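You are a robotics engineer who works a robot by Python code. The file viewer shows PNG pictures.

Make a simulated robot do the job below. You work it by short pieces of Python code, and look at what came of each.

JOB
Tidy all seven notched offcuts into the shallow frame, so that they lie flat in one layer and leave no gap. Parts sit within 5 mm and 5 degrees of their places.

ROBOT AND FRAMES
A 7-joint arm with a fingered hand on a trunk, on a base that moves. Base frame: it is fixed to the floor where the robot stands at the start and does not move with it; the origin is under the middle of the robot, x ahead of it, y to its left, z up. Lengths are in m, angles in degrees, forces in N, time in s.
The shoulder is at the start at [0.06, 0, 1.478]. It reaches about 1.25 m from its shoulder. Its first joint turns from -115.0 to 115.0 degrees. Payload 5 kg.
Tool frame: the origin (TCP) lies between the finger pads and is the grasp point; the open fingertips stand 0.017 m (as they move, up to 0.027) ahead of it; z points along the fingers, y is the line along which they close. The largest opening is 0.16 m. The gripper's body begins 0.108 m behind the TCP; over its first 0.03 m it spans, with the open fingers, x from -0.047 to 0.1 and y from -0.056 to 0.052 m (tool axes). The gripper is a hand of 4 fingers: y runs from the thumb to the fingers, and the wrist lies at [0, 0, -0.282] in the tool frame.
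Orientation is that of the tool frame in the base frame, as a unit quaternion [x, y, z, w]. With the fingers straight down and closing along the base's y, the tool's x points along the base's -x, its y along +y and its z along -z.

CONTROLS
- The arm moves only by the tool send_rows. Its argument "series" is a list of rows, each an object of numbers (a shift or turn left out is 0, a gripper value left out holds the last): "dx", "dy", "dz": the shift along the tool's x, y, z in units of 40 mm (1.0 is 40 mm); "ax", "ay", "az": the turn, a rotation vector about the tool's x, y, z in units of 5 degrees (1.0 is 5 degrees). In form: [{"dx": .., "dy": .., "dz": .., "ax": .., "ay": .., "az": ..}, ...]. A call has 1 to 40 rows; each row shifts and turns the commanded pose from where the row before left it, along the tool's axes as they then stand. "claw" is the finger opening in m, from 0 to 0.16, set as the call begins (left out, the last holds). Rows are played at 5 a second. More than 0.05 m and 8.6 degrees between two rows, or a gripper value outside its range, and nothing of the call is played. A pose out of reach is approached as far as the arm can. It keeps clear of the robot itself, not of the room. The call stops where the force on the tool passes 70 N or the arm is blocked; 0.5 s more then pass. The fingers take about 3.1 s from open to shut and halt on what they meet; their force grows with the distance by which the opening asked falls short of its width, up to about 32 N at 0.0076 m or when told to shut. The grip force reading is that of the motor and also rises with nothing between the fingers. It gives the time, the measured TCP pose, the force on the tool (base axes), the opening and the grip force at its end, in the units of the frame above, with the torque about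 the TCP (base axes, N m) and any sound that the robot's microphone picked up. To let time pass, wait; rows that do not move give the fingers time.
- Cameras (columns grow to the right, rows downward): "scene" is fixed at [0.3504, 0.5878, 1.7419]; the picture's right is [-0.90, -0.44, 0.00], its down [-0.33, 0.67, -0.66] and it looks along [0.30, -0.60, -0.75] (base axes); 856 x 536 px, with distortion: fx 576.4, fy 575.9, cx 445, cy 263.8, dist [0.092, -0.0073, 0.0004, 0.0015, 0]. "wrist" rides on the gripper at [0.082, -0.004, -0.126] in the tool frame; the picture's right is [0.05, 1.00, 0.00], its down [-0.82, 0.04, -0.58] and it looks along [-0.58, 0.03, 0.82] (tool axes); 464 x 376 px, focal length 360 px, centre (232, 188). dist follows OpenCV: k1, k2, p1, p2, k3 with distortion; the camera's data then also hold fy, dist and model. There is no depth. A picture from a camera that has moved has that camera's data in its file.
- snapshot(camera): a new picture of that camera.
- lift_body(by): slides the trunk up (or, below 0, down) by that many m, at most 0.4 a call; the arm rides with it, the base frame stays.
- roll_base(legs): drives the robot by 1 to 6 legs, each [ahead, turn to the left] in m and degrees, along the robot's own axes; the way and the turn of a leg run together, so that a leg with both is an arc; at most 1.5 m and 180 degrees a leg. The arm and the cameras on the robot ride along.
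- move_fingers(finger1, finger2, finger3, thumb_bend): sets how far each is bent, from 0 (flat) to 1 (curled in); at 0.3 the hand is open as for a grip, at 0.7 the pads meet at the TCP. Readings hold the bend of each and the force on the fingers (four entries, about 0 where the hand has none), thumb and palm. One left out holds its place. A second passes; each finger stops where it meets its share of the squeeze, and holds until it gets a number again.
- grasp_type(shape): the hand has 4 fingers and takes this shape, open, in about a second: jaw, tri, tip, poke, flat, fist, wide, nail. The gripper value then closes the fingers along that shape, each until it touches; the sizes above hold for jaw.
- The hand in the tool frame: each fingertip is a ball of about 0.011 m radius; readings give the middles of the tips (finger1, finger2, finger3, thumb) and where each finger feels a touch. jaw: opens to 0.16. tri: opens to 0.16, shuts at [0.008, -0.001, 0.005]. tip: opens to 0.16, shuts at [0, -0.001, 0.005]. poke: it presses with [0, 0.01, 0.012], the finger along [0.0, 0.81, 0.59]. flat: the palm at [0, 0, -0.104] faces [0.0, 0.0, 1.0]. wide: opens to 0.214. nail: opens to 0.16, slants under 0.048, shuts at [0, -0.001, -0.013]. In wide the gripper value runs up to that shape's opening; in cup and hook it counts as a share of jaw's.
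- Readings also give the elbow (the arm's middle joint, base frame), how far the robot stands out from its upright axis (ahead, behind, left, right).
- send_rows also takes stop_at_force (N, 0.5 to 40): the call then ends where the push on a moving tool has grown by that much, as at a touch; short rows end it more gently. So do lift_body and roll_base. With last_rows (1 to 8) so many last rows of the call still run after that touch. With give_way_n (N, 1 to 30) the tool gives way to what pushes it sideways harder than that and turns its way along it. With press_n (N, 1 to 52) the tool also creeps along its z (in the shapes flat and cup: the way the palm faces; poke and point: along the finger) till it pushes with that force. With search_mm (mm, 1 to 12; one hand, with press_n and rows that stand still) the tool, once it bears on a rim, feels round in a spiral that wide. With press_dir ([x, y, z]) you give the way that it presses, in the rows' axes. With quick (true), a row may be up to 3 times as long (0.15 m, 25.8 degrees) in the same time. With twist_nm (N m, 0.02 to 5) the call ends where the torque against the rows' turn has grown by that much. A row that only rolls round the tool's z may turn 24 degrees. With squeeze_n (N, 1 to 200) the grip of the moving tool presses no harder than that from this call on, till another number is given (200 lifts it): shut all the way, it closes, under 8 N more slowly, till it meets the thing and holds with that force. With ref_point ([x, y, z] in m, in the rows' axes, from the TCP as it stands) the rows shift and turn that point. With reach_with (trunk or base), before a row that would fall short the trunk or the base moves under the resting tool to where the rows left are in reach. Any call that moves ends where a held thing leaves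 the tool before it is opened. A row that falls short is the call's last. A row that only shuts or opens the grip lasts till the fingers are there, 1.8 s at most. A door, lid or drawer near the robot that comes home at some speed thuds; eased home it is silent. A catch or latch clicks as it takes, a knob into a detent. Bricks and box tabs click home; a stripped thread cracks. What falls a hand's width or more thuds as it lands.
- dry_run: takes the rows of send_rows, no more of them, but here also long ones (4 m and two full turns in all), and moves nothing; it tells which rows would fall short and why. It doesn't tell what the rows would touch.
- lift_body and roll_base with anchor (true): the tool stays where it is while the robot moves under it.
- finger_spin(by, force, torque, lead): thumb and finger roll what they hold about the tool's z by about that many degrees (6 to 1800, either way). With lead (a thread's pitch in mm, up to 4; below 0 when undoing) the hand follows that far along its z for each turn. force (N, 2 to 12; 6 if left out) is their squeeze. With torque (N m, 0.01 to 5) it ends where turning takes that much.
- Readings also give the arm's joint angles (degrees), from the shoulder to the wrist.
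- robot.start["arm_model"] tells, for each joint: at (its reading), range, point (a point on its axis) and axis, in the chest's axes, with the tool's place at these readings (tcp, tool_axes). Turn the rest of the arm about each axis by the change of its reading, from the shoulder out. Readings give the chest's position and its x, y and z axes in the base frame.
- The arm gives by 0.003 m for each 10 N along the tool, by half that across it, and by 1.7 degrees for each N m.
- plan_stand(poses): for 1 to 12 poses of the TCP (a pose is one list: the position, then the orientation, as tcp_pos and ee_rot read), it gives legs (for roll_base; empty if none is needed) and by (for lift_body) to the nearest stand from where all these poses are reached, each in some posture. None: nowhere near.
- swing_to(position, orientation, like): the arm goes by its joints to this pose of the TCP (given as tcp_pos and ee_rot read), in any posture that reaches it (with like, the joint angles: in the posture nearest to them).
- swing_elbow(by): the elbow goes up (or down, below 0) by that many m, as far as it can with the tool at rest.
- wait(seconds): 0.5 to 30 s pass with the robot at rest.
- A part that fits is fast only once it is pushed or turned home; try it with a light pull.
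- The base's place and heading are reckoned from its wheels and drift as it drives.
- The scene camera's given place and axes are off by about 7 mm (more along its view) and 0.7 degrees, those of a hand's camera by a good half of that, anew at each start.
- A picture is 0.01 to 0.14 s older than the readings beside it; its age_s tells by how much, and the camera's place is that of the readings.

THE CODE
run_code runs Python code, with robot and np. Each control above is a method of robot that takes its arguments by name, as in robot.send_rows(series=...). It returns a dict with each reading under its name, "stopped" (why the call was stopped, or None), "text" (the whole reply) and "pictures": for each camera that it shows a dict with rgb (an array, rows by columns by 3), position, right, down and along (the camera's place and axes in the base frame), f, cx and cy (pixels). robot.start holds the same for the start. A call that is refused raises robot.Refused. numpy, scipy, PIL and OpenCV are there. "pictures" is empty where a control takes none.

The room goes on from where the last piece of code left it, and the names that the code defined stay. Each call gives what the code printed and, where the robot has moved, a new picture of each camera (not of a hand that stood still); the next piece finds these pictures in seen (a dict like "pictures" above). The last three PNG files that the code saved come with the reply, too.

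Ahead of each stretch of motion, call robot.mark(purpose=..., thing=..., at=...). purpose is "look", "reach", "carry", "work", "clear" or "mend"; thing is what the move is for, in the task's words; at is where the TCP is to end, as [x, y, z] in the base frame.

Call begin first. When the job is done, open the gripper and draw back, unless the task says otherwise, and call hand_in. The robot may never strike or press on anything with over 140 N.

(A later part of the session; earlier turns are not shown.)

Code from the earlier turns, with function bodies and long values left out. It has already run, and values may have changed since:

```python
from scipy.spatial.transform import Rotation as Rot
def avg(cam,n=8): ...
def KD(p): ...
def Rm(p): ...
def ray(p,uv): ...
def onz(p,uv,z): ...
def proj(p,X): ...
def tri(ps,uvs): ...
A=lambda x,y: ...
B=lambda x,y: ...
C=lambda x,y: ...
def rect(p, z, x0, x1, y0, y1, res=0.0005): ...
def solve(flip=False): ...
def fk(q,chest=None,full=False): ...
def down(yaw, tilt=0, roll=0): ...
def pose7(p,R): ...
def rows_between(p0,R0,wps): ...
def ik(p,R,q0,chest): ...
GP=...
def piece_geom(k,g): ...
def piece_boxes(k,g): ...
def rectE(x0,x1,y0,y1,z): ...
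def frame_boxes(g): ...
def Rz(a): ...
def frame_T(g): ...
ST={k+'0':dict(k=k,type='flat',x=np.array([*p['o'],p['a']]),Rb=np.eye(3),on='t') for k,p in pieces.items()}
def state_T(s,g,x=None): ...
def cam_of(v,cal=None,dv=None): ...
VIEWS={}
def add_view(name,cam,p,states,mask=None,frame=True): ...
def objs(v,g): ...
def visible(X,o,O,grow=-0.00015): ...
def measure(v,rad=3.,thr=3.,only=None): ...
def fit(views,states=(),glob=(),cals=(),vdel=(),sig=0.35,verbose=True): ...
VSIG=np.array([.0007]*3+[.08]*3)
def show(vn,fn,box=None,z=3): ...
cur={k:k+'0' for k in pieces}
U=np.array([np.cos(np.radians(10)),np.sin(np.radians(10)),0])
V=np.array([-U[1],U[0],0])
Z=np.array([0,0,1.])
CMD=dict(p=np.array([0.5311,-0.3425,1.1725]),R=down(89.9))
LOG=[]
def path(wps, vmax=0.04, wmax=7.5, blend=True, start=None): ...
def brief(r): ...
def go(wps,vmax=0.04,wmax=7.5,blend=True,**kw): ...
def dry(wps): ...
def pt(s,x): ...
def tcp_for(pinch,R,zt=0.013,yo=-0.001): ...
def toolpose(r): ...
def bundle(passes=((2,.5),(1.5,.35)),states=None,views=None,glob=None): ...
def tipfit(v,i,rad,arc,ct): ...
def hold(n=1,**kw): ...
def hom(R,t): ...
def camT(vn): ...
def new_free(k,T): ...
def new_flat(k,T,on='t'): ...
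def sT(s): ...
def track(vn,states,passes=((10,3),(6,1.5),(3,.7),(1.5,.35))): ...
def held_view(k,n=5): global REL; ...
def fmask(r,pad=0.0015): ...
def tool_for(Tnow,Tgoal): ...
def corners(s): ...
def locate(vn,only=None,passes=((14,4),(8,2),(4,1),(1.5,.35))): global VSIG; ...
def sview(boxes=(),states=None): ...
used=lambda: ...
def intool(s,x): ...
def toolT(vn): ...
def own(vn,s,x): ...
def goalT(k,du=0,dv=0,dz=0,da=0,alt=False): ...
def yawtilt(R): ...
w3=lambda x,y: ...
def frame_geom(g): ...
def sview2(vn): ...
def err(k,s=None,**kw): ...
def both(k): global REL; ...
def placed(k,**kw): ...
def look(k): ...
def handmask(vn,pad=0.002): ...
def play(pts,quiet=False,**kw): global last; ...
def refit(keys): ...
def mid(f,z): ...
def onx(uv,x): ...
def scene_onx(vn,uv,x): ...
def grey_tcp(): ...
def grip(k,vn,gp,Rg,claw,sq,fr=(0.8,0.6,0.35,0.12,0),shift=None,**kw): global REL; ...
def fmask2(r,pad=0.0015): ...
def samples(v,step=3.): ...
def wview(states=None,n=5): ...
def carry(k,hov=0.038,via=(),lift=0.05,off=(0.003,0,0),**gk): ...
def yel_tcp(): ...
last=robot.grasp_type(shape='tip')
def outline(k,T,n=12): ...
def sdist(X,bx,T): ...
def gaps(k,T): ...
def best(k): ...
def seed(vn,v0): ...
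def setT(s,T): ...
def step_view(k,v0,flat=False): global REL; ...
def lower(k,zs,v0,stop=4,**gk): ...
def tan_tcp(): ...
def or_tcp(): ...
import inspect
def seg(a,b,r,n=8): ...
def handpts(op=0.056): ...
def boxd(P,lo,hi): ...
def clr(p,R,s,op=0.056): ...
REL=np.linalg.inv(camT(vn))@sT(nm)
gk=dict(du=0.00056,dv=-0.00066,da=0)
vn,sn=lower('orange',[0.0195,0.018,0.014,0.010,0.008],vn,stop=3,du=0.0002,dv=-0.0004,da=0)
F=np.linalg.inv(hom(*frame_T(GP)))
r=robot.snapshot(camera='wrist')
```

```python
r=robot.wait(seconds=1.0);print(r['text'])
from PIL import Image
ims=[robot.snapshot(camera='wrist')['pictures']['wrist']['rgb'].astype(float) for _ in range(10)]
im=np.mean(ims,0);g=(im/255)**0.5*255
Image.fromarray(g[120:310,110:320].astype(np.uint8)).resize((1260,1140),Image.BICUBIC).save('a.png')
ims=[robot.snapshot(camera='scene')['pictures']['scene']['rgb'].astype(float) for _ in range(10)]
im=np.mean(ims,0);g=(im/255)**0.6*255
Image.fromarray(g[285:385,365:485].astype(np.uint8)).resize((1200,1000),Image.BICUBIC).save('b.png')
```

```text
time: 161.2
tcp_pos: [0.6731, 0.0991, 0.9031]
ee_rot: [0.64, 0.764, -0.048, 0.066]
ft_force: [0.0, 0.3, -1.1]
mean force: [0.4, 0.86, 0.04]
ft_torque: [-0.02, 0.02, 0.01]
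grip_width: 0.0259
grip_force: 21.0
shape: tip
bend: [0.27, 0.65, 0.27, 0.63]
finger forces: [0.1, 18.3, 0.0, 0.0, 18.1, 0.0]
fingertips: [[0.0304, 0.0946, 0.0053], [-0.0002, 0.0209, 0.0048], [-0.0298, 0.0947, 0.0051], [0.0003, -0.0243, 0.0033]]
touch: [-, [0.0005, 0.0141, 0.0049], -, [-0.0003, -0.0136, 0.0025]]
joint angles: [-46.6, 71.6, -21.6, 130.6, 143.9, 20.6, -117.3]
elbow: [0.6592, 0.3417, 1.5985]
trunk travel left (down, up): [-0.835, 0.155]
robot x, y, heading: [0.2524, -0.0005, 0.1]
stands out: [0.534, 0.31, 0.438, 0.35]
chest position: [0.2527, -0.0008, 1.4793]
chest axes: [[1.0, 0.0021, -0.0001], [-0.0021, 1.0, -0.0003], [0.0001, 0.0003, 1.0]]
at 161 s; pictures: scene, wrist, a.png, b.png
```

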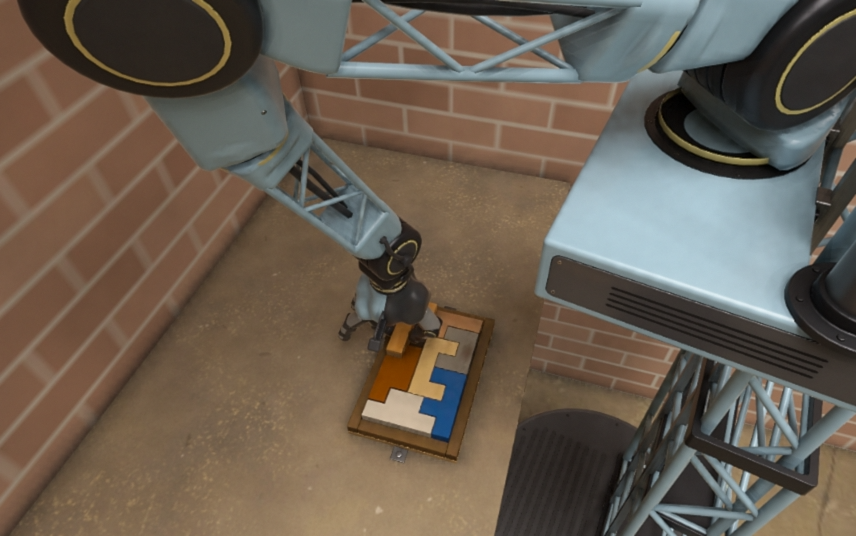

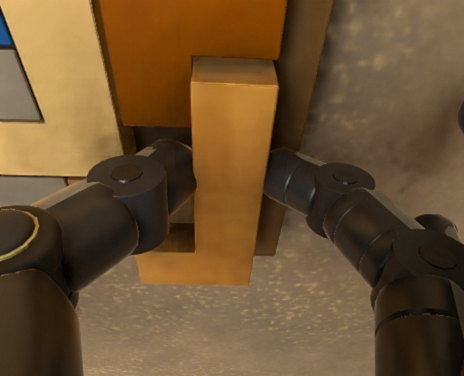

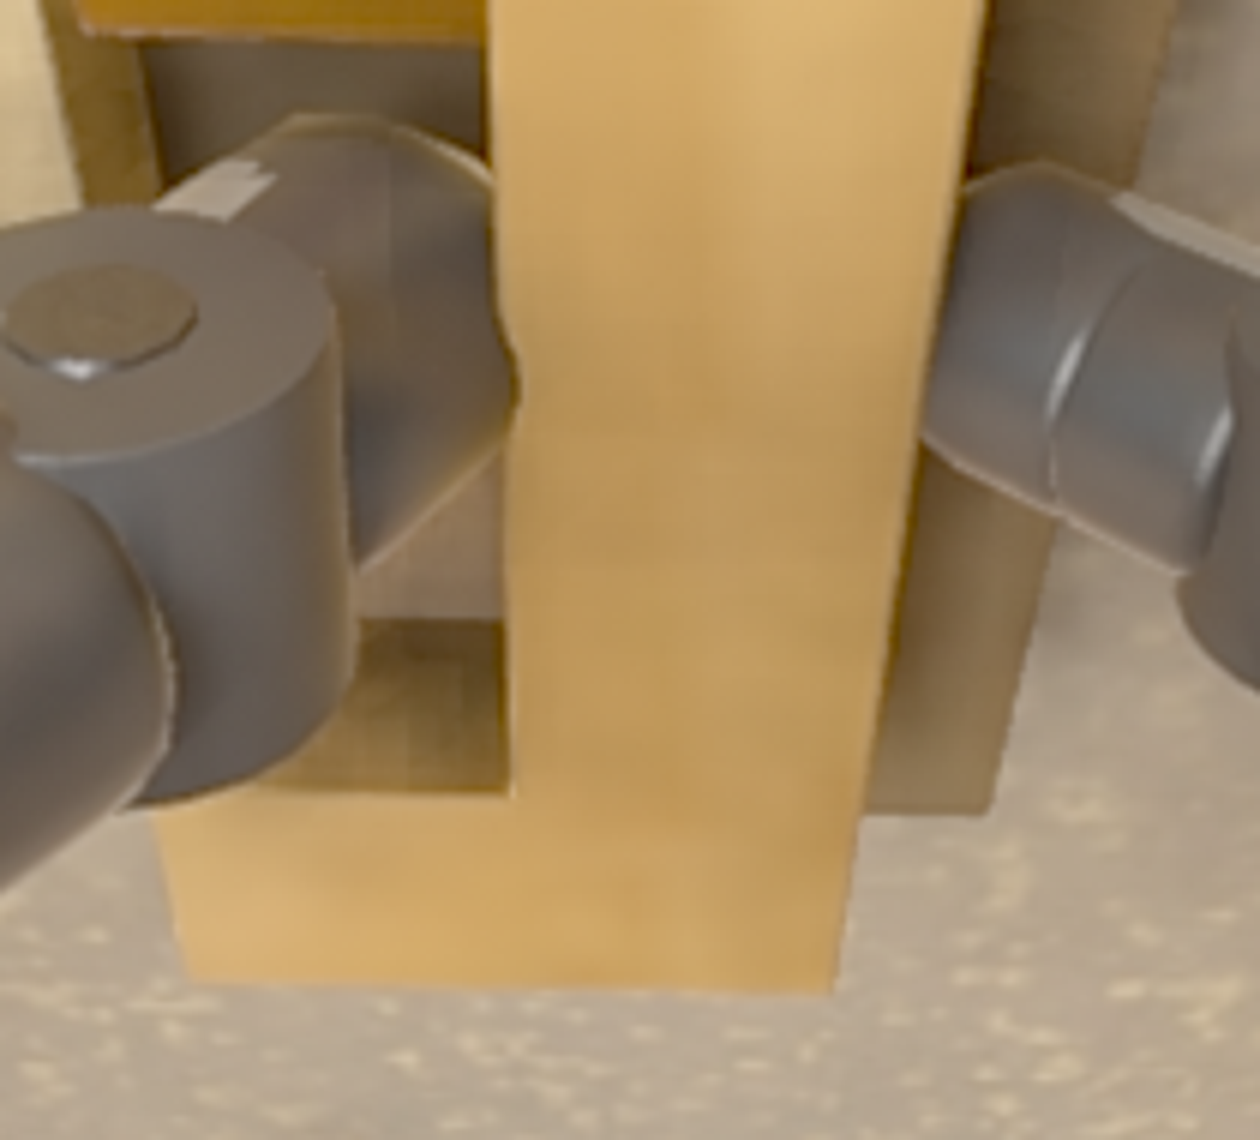

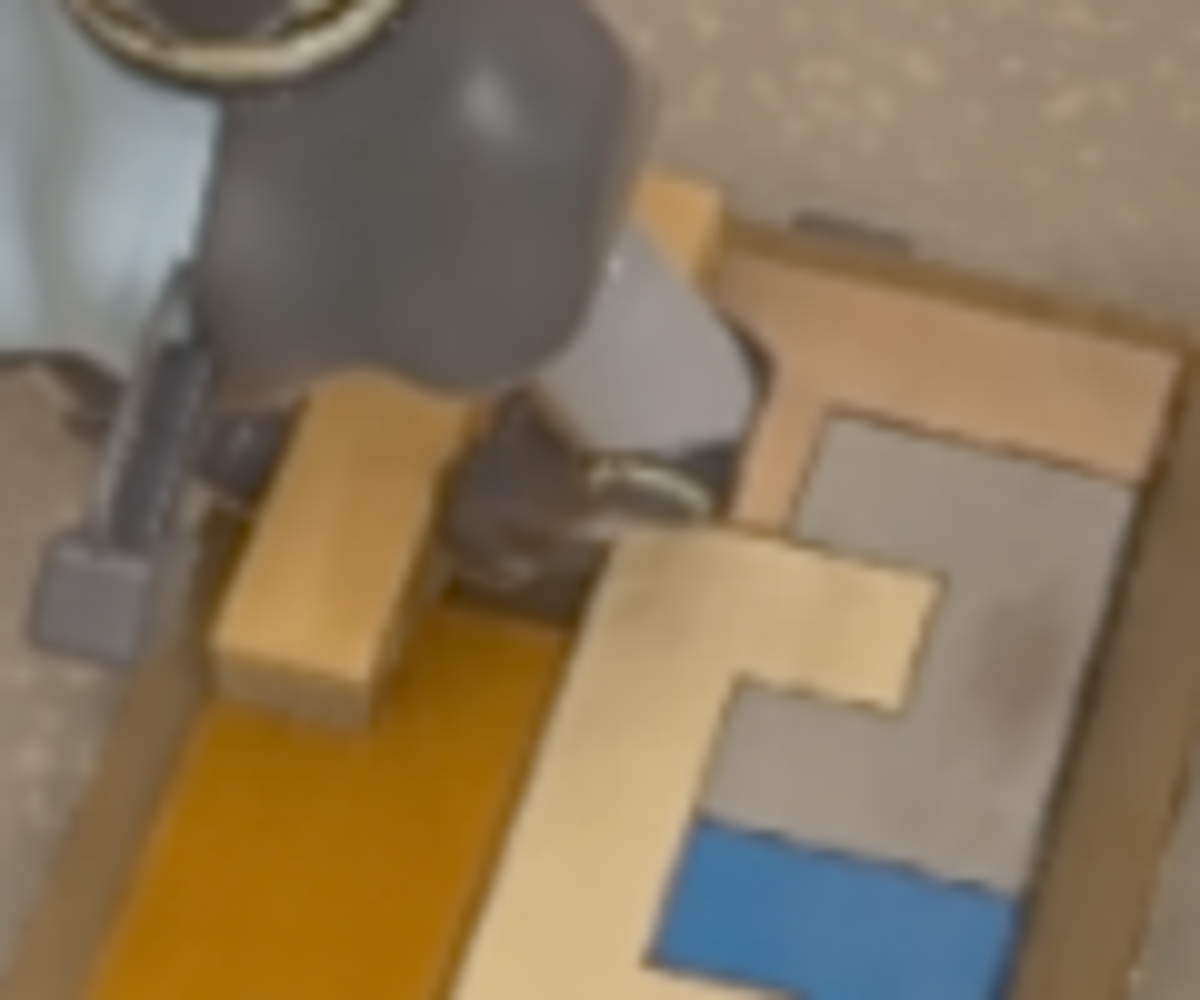

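```python
vprev=vn
vn,sn=step_view('orange',vn)
q=np.array(corners(cur['orange']));q=q@F[:3,:3].T+F[:3,3];print(np.unique((q*1000).round(1),axis=0))
```

```text
orange off u,v,z mm [-0.29  0.5  17.79] rot [-1.6   0.08 -0.11]
{'frame': 1.37, 'blue': 59.415, 'brown': 0.218, 'grey': 29.986, 'white': 58.95, 'tan': 0.736, 'yellow': 29.813} [-0.0008 -0.0001  0.     -0.0175  0.0429 -0.033 ]
[[  14.8 -115.1   28. ]
 [  14.8 -114.2   59.2]
 [  14.8  -87.5   27.3]
 [  14.9  -86.6   58.4]
 [  43.8  -87.6   27.2]
 [  43.9  -86.7   58.3]
 [  44.    -0.6   24.8]
 [  44.     0.2   55.9]
 [  71.4 -115.2   28. ]
 [  71.4 -114.3   59.1]
 [  71.6   -0.7   24.8]
 [  71.6    0.2   55.9]]
at 161 s; pictures: a.png, b.png
```

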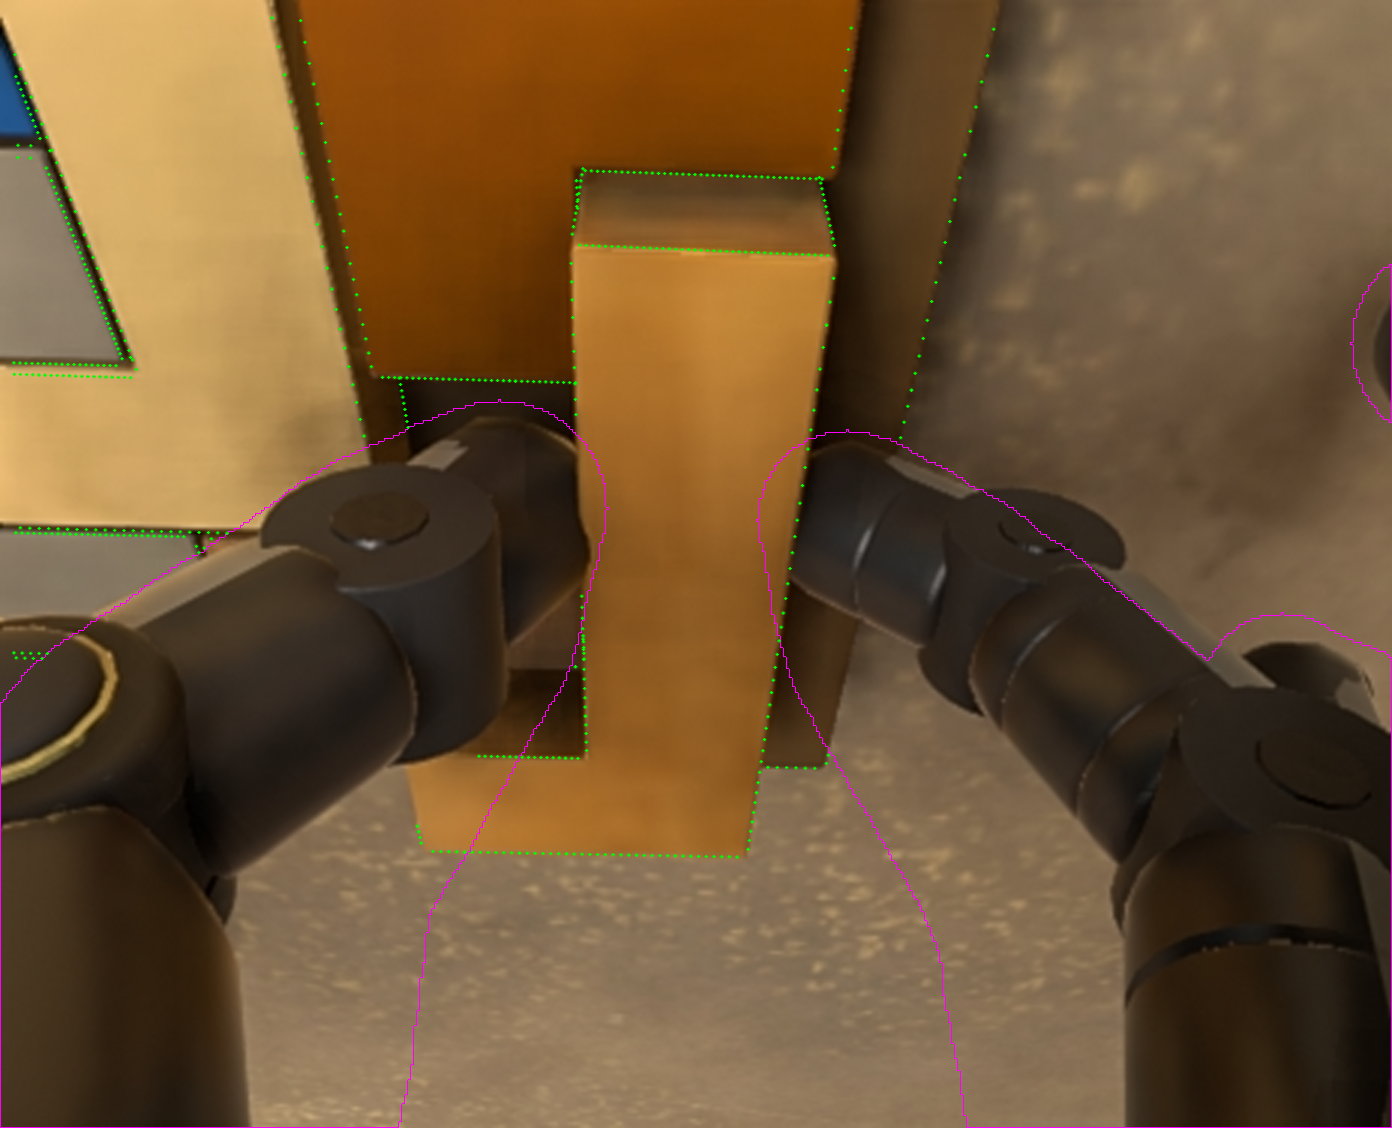

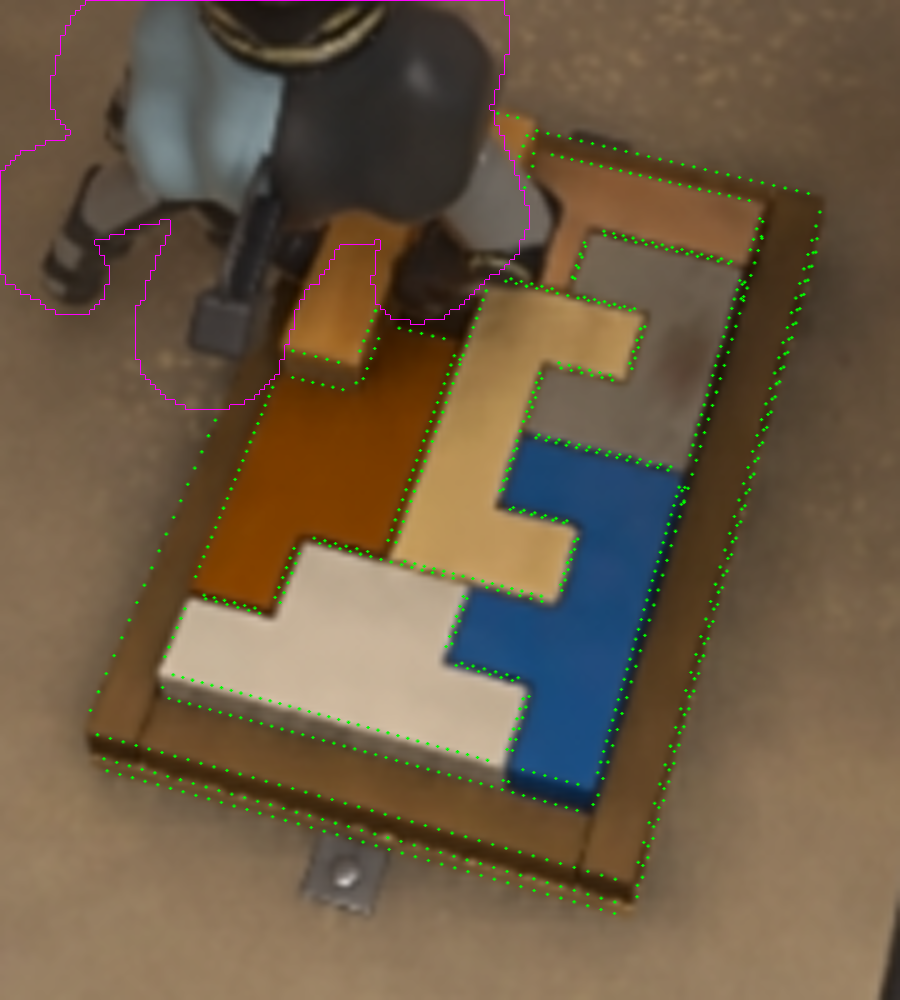

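```python
names=list(VIEWS)[-10:];print(names)
import copy
keep={k_:ST[cur[k_]]['x'].copy() for k_ in cur}
Ss=[n for n in names if n[0]=='S']
for k_ in ['brown','white','yellow','grey','blue','tan']:
    for n in Ss:
        measure(VIEWS[n],1.5);s_=cur[k_];ST[s_]['x']=keep[k_].copy();fit([n],[s_],verbose=False)
        print(n,end=' ');err(k_,alt=(k_=='brown'));ST[s_]['x']=keep[k_].copy()
A=VIEWS[Ss[-3]]['im'];B=VIEWS[Ss[-1]]['im']
D=np.clip((B-A)*4+128,0,255)[280:480,330:510]
Image.fromarray(D.astype(np.uint8)).resize((900,1000),Image.BICUBIC).save('b.png')
```

```text
['W78', 'S79', 'W80', 'S81', 'W82', 'S83', 'W84', 'S85', 'W86', 'S87']
S79 brown off u,v,z mm [ 0.17 -0.27  0.  ] rot [0.   0.   0.24]
S81 brown off u,v,z mm [ 0.24 -0.35  0.  ] rot [0.   0.   0.37]
S83 brown off u,v,z mm [ 0.34 -0.57  0.  ] rot [0.   0.   0.41]
S85 brown off u,v,z mm [ 0.24 -0.26  0.  ] rot [0.   0.   0.23]
S87 brown off u,v,z mm [ 0.27 -0.24  0.  ] rot [0.   0.   0.35]
S79 white off u,v,z mm [-0.94  1.36  0.  ] rot [0.   0.   0.05]
S81 white off u,v,z mm [-0.94  1.35  0.  ] rot [0.   0.   0.04]
S83 white off u,v,z mm [-0.94  1.35  0.  ] rot [0.   0.   0.05]
S85 white off u,v,z mm [-0.94  1.35  0.  ] rot [0.   0.   0.05]
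S87 white off u,v,z mm [-0.94  1.36  0.  ] rot [0.   0.   0.05]
S79 yellow off u,v,z mm [-0.19  0.85  0.  ] rot [0.   0.   0.36]
S81 yellow off u,v,z mm [-0.16  0.88  0.  ] rot [0.   0.   0.35]
S83 yellow off u,v,z mm [0.06 0.84 0.  ] rot [ 0.    0.   -0.04]
S85 yellow off u,v,z mm [0.45 0.76 0.  ] rot [ 0.    0.   -0.76]
S87 yellow off u,v,z mm [0.5  0.76 0.  ] rot [ 0.    0.   -0.85]
S79 grey off u,v,z mm [-0.36 -0.11  0.  ] rot [0.   0.   0.59]
S81 grey off u,v,z mm [-0.36 -0.11  0.  ] rot [0.   0.   0.59]
S83 grey off u,v,z mm [-0.36 -0.11  0.  ] rot [0.   0.   0.59]
S85 grey off u,v,z mm [-0.36 -0.11  0.  ] rot [0.   0.   0.59]
S87 grey off u,v,z mm [-0.36 -0.11  0.  ] rot [0.   0.   0.59]
S79 blue off u,v,z mm [-0.99  0.98  0.  ] rot [0.   0.   1.23]
S81 blue off u,v,z mm [-0.92  1.01  0.  ] rot [0.   0.   1.31]
S83 blue off u,v,z mm [-0.91  1.    0.  ] rot [0.   0.   1.31]
S85 blue off u,v,z mm [-0.92  0.99  0.  ] rot [0.  0.  1.3]
S87 blue off u,v,z mm [-0.88  1.03  0.  ] rot [0.   0.   1.36]
S79 tan off u,v,z mm [ 0.23 -0.32  0.  ] rot [0.   0.   0.14]
S81 tan off u,v,z mm [-0.43 -0.31  0.  ] rot [0.   0.   0.12]
S83 tan off u,v,z mm [ 1.29 -0.38  0.  ] rot [0.   0.   0.03]
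S85 tan off u,v,z mm [-0.48 -0.38  0.  ] rot [0.   0.   0.05]
S87 tan off u,v,z mm [-0.47 -0.37  0.  ] rot [0.   0.   0.06]
at 161 s; pictures: b.png
```

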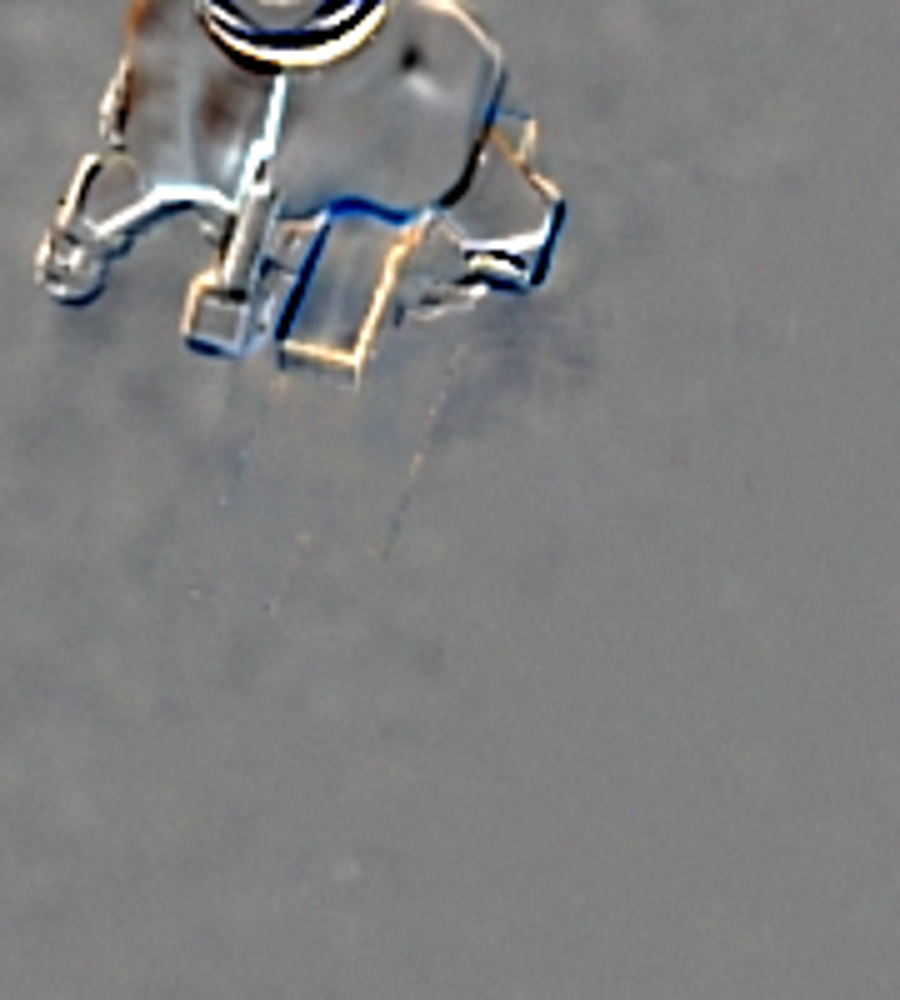

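```python
print(VSIG);VS0=VSIG.copy()
def loose(vn,sn=None,show_=True):
    global VSIG,REL
    v=VIEWS[vn];so=[x for x in v['states'] if x.startswith('orange')][0];rel=np.linalg.inv(camT(vn))@sT(so)
    st=[o for o in v['states'] if o!=so]+['frame'];VSIG=VS0*np.r_[2,2,2,6,6,6]
    best_=None;d0=v['d'].copy()
    for dz in (-0.6,-0.3,0,0.3,0.6):
        v['d']=d0+np.r_[0,0,0,0,0,dz]
        for rad,sg in [(2.5,.7),(2,.5),(1.5,.35),(1.5,.35)]:
            setT(so,camT(vn)@rel);measure(v,rad,only=st);sd=fit([vn],vdel=[vn],sig=sg,verbose=False)
        p=cam_of(v,None,None) if False else None
        n=sum(o[5].sum() for o in v['obs']);print(dz,v['d'].round(4),round(n,1),end=' ');fit([vn],vdel=[vn],sig=.35)
        if best_ is None or n>best_[0]: best_=(n,v['d'].copy())
    v['d']=best_[1];setT(so,camT(vn)@rel);VSIG=VS0.copy();print(sd)
    err('orange',so);print(gaps('orange',sT(so)))
    if show_: show(vn,'a.png')
loose('W82',show_=False)
loose('W86')
q=np.array(corners(cur['orange']));q=q@F[:3,:3].T+F[:3,3];print(np.unique((q*1000).round(1),axis=0))
```

```text
[0.0007 0.0007 0.0007 0.08   0.08   0.08  ]
-0.6 [-0.0002  0.0006  0.0001 -0.3077  0.1024 -0.5334] 173.8 {'W82': (184, 0.28)}
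-0.3 [-0.0002  0.0006  0.0001 -0.3085  0.1021 -0.5339] 173.8 {'W82': (184, 0.28)}
0 [ 0.0005  0.0001  0.0003 -0.1083  0.0443  0.287 ] 197.6 {'W82': (208, 0.3)}
0.3 [ 0.0005  0.0001  0.0003 -0.1082  0.0445  0.2868] 197.6 {'W82': (208, 0.3)}
0.6 [ 0.0005  0.0001  0.0003 -0.1084  0.0443  0.287 ] 197.6 {'W82': (208, 0.3)}
{'W82': array([0.0003, 0.0003, 0.0002, 0.1059, 0.123 , 0.0674])}
orange off u,v,z mm [ 1.49 -0.21 19.95] rot [0.58 0.16 0.17]
{'frame': -0.051, 'blue': 60.846, 'brown': 1.561, 'grey': 31.848, 'white': 59.53, 'tan': 1.35, 'yellow': 30.65}
-0.6 [-0.0006  0.0002 -0.     -0.1259  0.167  -0.2402] 175.8 {'W86': (182, 0.22)}
-0.3 [-0.0006  0.0002 -0.     -0.1259  0.167  -0.2402] 175.8 {'W86': (182, 0.22)}
0 [-0.0006  0.0002 -0.     -0.1266  0.1604 -0.241 ] 176.8 {'W86': (183, 0.22)}
0.3 [-0.     -0.0003  0.0001  0.0322  0.2226  0.2712] 173.0 {'W86': (180, 0.32)}
0.6 [ 0.0003 -0.0004  0.0002  0.072   0.2415  0.5726] 195.7 {'W86': (202, 0.34)}
{'W86': array([0.0004, 0.0003, 0.0002, 0.1041, 0.1315, 0.0706])}
orange off u,v,z mm [ 0.28  0.33 17.76] rot [-1.72  0.64  0.19]
{'frame': 1.14, 'blue': 59.483, 'brown': 0.42, 'grey': 30.51, 'white': 59.182, 'tan': 1.01, 'yellow': 30.218}
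[[  15.4  -87.9   27.6]
 [  15.5 -115.5   28.5]
 [  15.7  -87.    58.7]
 [  15.8 -114.5   59.6]
 [  44.    -0.9   24.7]
 [  44.4  -87.8   27.3]
 [  44.4    0.    55.8]
 [  44.7  -86.9   58.4]
 [  71.6   -0.8   24.4]
 [  72.  -115.3   27.8]
 [  72.     0.1   55.5]
 [  72.4 -114.4   58.9]]
at 161 s; pictures: a.png
```

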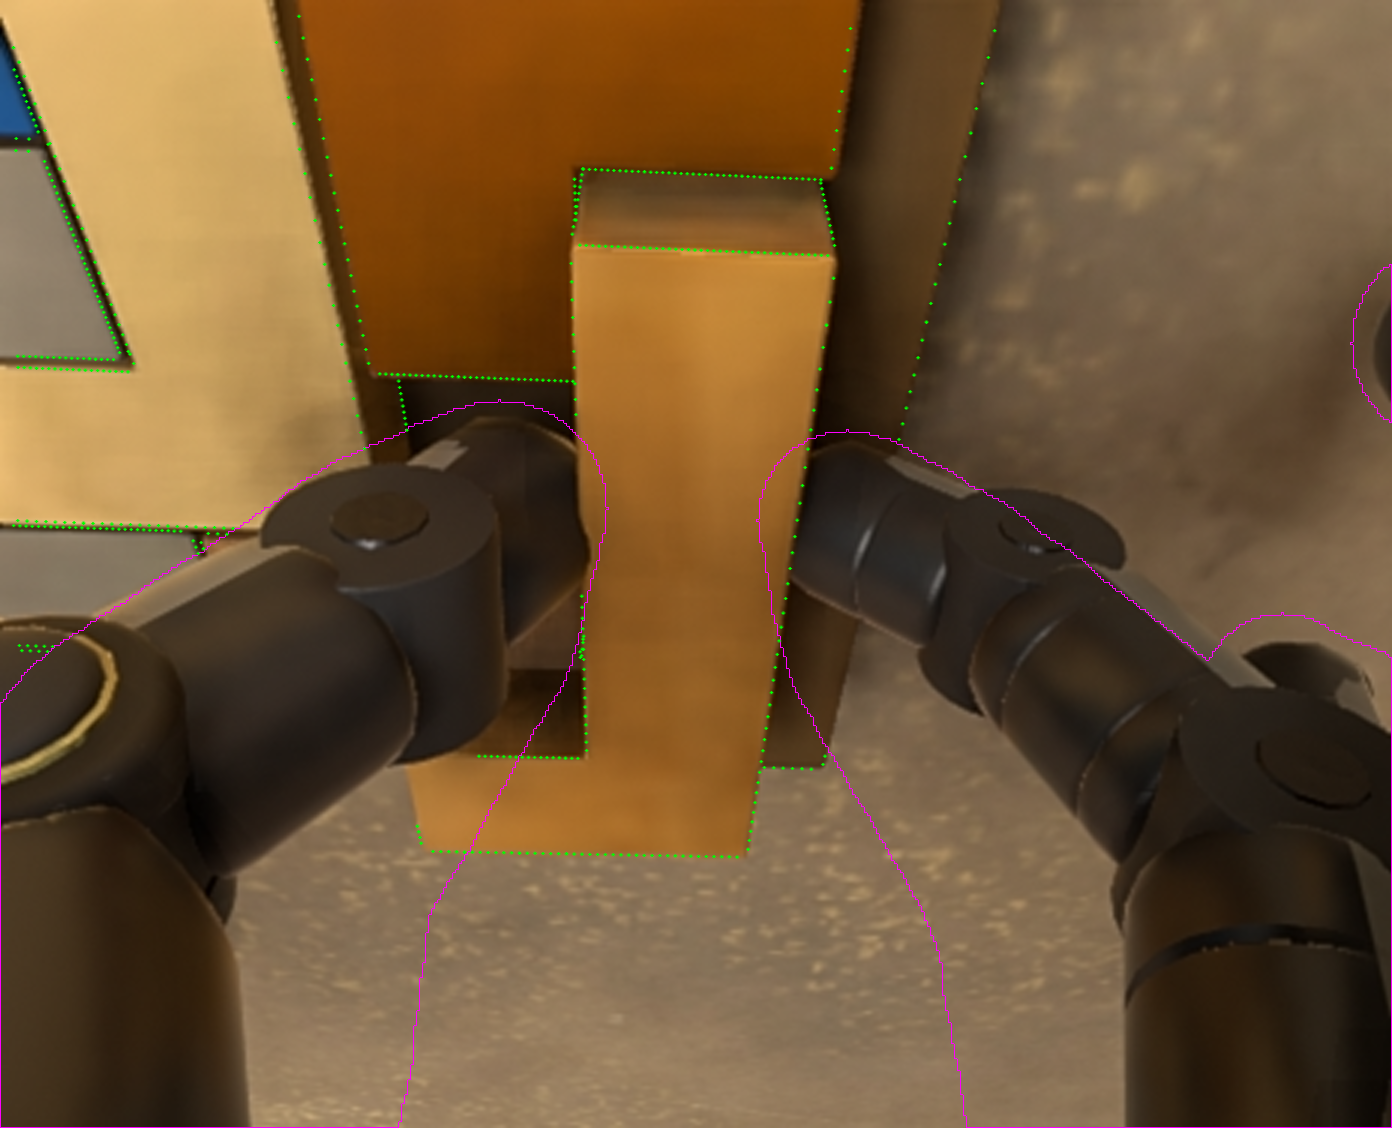

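```python
r=robot.wait(seconds=0.6);print(r['tcp_pos'],r['ee_rot'],r['mean force'],r['ft_torque'],r['chest position'],CMD['p'],LOG[-1]['p']-LOG[-1]['pc'])
print(Rot.from_matrix(CMD['R']).as_quat())
vprev='W86';vn=wview();VIEWS[vn]['states']=list(cur.values());show(vn,'a.png')
A=VIEWS['W86']['im'];B=VIEWS[vn]['im'];Image.fromarray(np.clip((B-A)*3+128,0,255).astype(np.uint8)).resize((928,752)).save('a.png')
```

```text
[0.6731, 0.0991, 0.9031] [0.64, 0.764, -0.048, 0.066] [-0.1, 0.5, 0.1] [-0.03, 0.0, 0.02] [0.2527, -0.0008, 1.4793] [0.6765 0.0992 0.9002] [-0.0031 -0.      0.0028]
[ 0.6413  0.7629 -0.0468  0.0674]
at 162 s; pictures: scene, wrist, a.png
```

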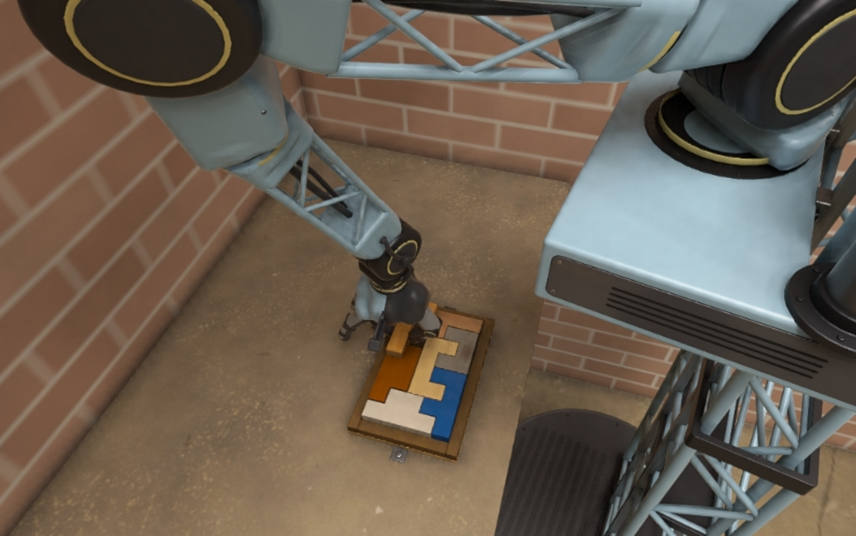

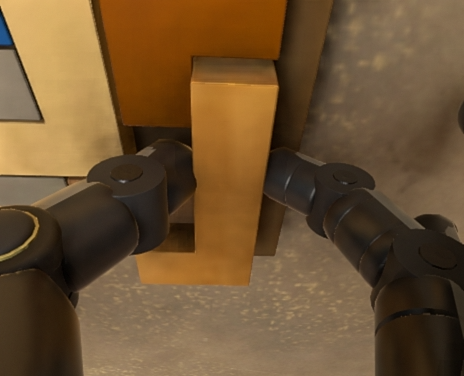

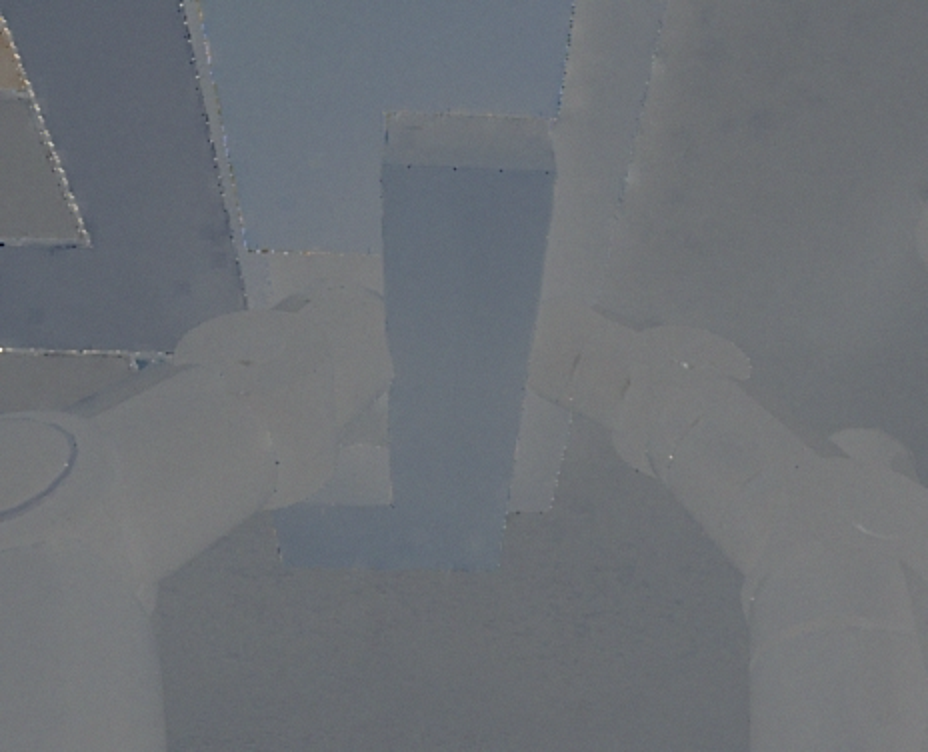

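```python
robot.mark(purpose='carry',thing='orange notched offcut',at=(CMD['p']-0.009*Z).tolist())
p1=CMD['p']+0.0012*V-0.0001*U;R1=Rz(-0.3)@CMD['R']
r=play([(p1+0.0003*Z,R1),(p1,R1),(p1-0.001*Z,R1),(p1-0.003*Z,R1),(p1-0.003*Z,R1),(p1-0.003*Z,R1),(p1-0.003*Z,R1)],stop_at_force=3)
vn,sn=step_view('orange',vn);loose(vn)
q=np.array(corners(cur['orange']));q=q@F[:3,:3].T+F[:3,3];print(np.unique((q*1000).round(1),axis=0))
```

```text
err mm [-2.3  0.1  2.3] deg [ 0.01  0.18 -0.1 ]
{'stopped': None, 'time': 163.4, 'tcp_pos': [0.6739, 0.1004, 0.8995], 'ft_force': [0.0, -0.2, -0.7], 'ft_torque': [0.0, -0.01, -0.02], 'grip_width': 0.0259, 'grip_force': 21.1, 'joint angles': [-46.6, 72.0, -21.4, 130.2, 144.1, 20.6, -116.8], 'elbow': [0.6571, 0.3439, 1.5955], 'finger forces': [0.0, 18.3, 0.1, 0.1, 18.4, 0.0], 'fingertips': [[0.0304, 0.0946, 0.0053], [-0.0002, 0.0209, 0.0048], [-0.0298, 0.0947, 0.0051], [0.0003, -0.0243, 0.0033]], 'chest position': [0.2527, -0.0008, 1.4793]}
['mean force: [-0.09, 0.31, -0.61]', 'touch: [-, [-0.0001, 0.0138, 0.0046], -, [-0.0002, -0.014, 0.0024]]', "joints allow a turn about the tool's z of: [310.0, -100.0]"]
orange off u,v,z mm [-1.05  2.02 12.95] rot [-0.12 -0.18 -0.52]
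{'frame': 0.686, 'blue': 59.136, 'brown': -0.571, 'grey': 29.066, 'white': 57.345, 'tan': -1.039, 'yellow': 28.007} [-0.0009 -0.0006 -0.0013 -0.0006  0.0264 -0.02  ]
-0.6 [-0.0011 -0.0006 -0.0015 -0.0165 -0.0073 -0.1556] 134.9 {'W89': (140, 0.22)}
-0.3 [-0.0011 -0.0006 -0.0015 -0.0171 -0.0062 -0.1563] 134.9 {'W89': (140, 0.22)}
0 [-0.0011 -0.0006 -0.0015 -0.0252  0.0086 -0.1688] 134.0 {'W89': (139, 0.21)}
0.3 [-0.0012 -0.0006 -0.0015 -0.0305 -0.0433 -0.1722] 134.0 {'W89': (139, 0.21)}
0.6 [-0.0005 -0.001  -0.0011  0.1569  0.0455  0.5781] 162.2 {'W89': (167, 0.3)}
{'W89': array([0.0004, 0.0003, 0.0002, 0.1011, 0.1622, 0.0734])}
orange off u,v,z mm [-0.57  1.8  12.93] rot [-0.3   0.25 -0.11]
{'frame': 1.089, 'blue': 59.083, 'brown': -0.296, 'grey': 29.632, 'white': 57.62, 'tan': -0.555, 'yellow': 28.511}
[[  14.5 -113.4   22.2]
 [  14.5  -85.9   22. ]
 [  14.6 -113.3   53.3]
 [  14.6  -85.7   53.2]
 [  43.5  -85.9   21.9]
 [  43.6  -85.7   53. ]
 [  43.7    1.    21.4]
 [  43.8    1.2   52.6]
 [  71.  -113.5   21.9]
 [  71.2 -113.4   53.1]
 [  71.2    1.    21.3]
 [  71.4    1.1   52.5]]
at 163 s; pictures: scene, wrist, b.png, a.png
```

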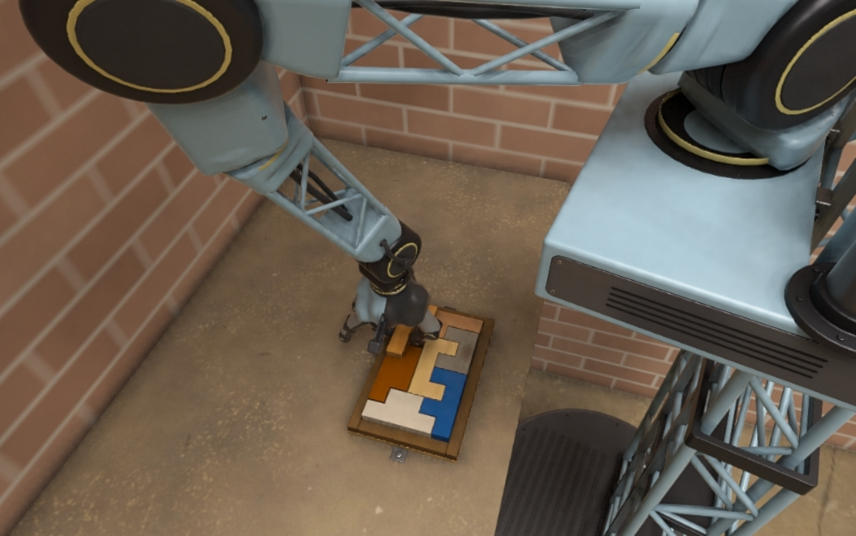

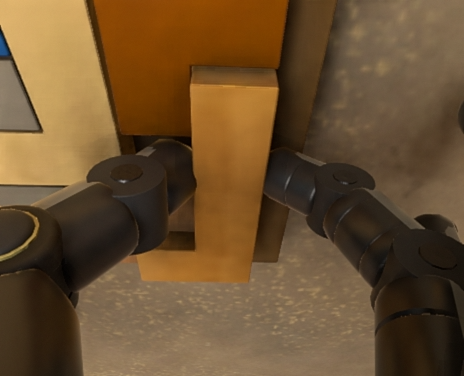

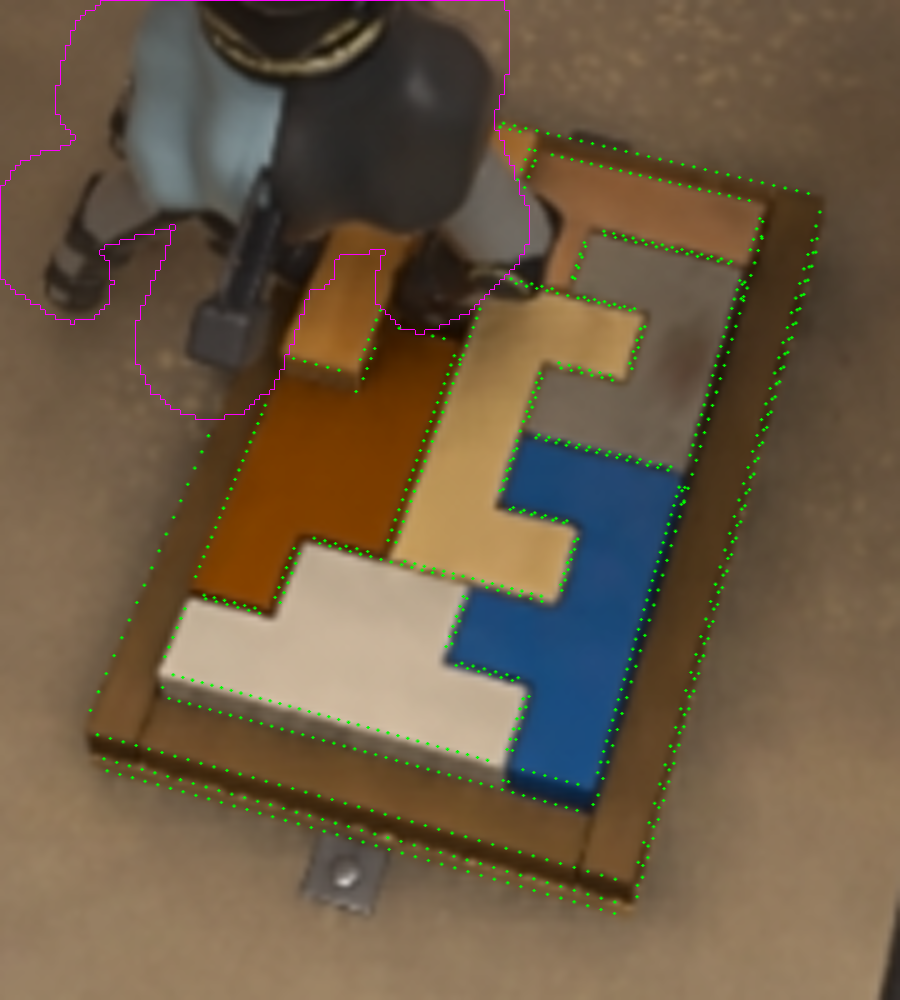

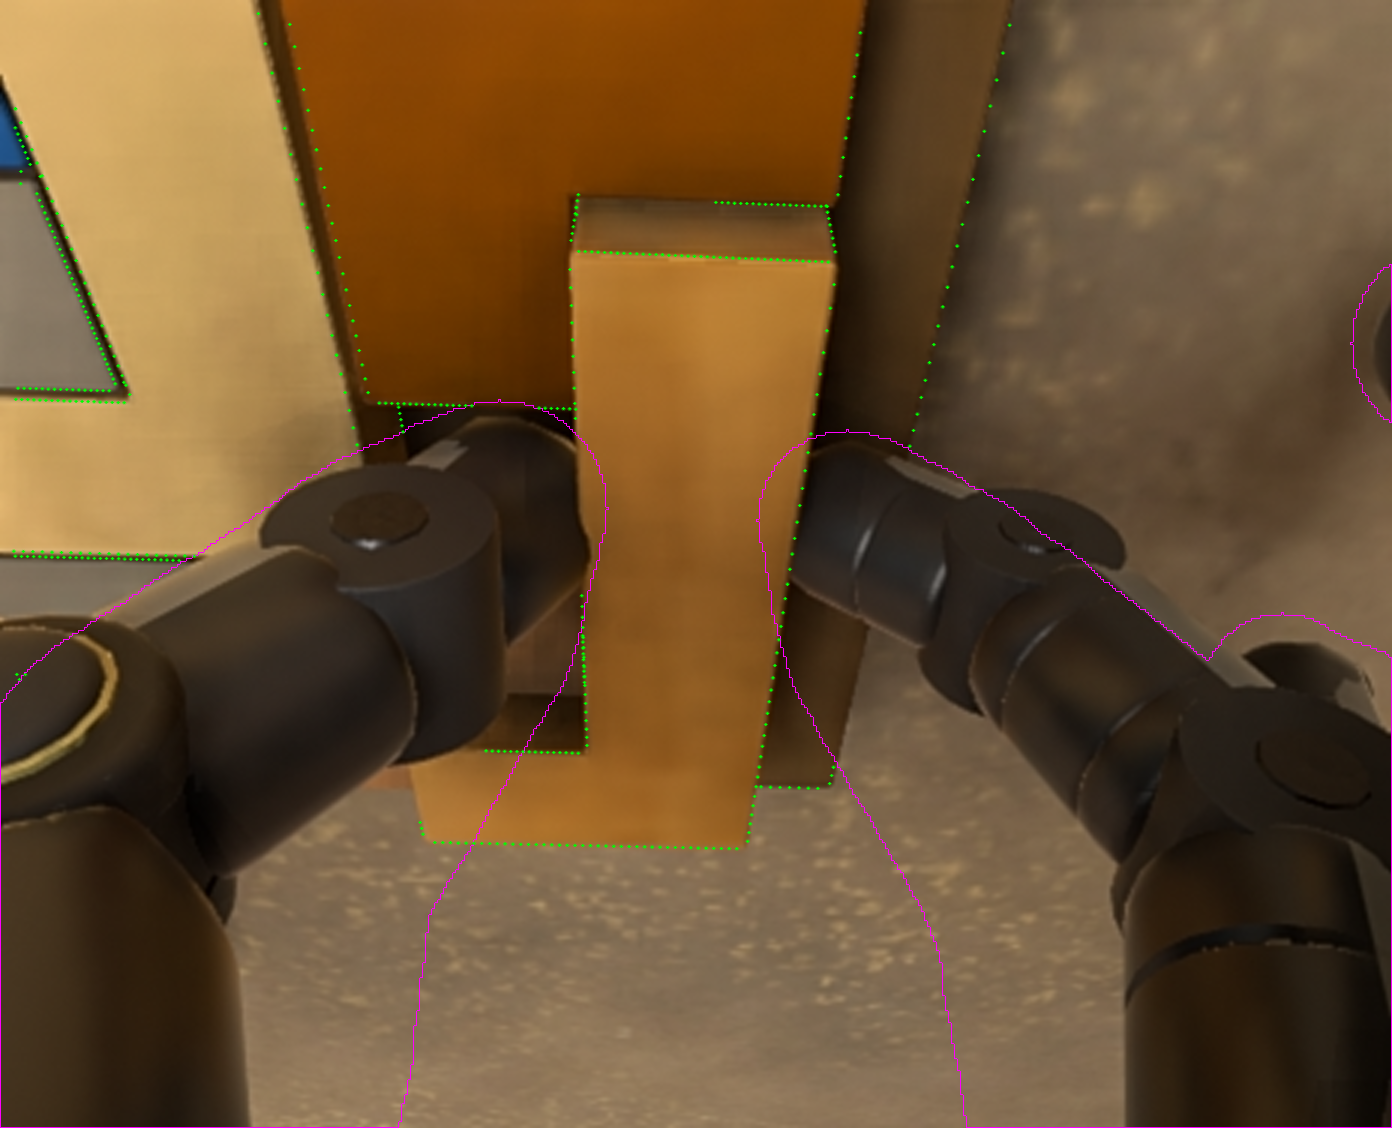

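```python
p1=CMD['p']-0.0008*V+0.0002*U;R1=CMD['R']
r=play([(p1-0.002*Z,R1),(p1-0.004*Z,R1),(p1-0.005*Z,R1),(p1-0.005*Z,R1),(p1-0.005*Z,R1)],stop_at_force=3)
vn,sn=step_view('orange',vn)
print([(own(vn,cur['orange'],t)*1000).round(1).tolist() for t in last['fingertips']])
```

```text
time: 164.7
tcp_pos: [0.6745, 0.1005, 0.8963]
ee_rot: [0.644, 0.761, -0.048, 0.066]
ft_force: [0.5, -0.3, 0.3]
ft_torque: [0.03, 0.04, -0.01]
grip_width: 0.0259
grip_force: 21.6
shape: tip
bend: [0.27, 0.65, 0.27, 0.63]
finger forces: [0.1, 18.5, 0.0, 0.0, 20.1, 0.1]
fingertips: [[0.0304, 0.0946, 0.0053], [-0.0002, 0.0209, 0.0048], [-0.0298, 0.0947, 0.0051], [0.0003, -0.0243, 0.0033]]
touch: [-, [0.0002, 0.0142, 0.0051], -, [0.0006, -0.0151, 0.004]]
joint angles: [-46.5, 72.4, -21.4, 129.8, 143.9, 20.6, -116.6]
elbow: [0.6627, 0.345, 1.5925]
joints allow a turn about the tool's z of: [310.0, -100.0]
trunk travel left (down, up): [-0.835, 0.155]
robot x, y, heading: [0.2524, -0.0005, 0.1]
stands out: [0.534, 0.31, 0.439, 0.35]
chest position: [0.2526, -0.0009, 1.4793]
chest axes: [[1.0, 0.0022, -0.0001], [-0.0022, 1.0, -0.0002], [0.0001, 0.0002, 1.0]]
stopped in row 4: the force on the tool changed by as much as was asked; the commanded pose now lies on the row's line, as far along as the tool got
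orange off u,v,z mm [-0.1   1.19  9.86] rot [-0.07 -0.07 -0.6 ]
{'frame': 0.993, 'blue': 60.185, 'brown': 0.261, 'grey': 29.983, 'white': 58.21, 'tan': -0.26, 'yellow': 28.819} [ 0.0004  0.0006 -0.0002 -0.0037 -0.0133 -0.0405]
[[14.0, -81.7, -3.4], [44.2, -8.0, -7.9], [73.4, -81.7, -13.2], [43.4, 37.2, -8.8]]
at 165 s; pictures: scene, wrist, a.png, b.png
```

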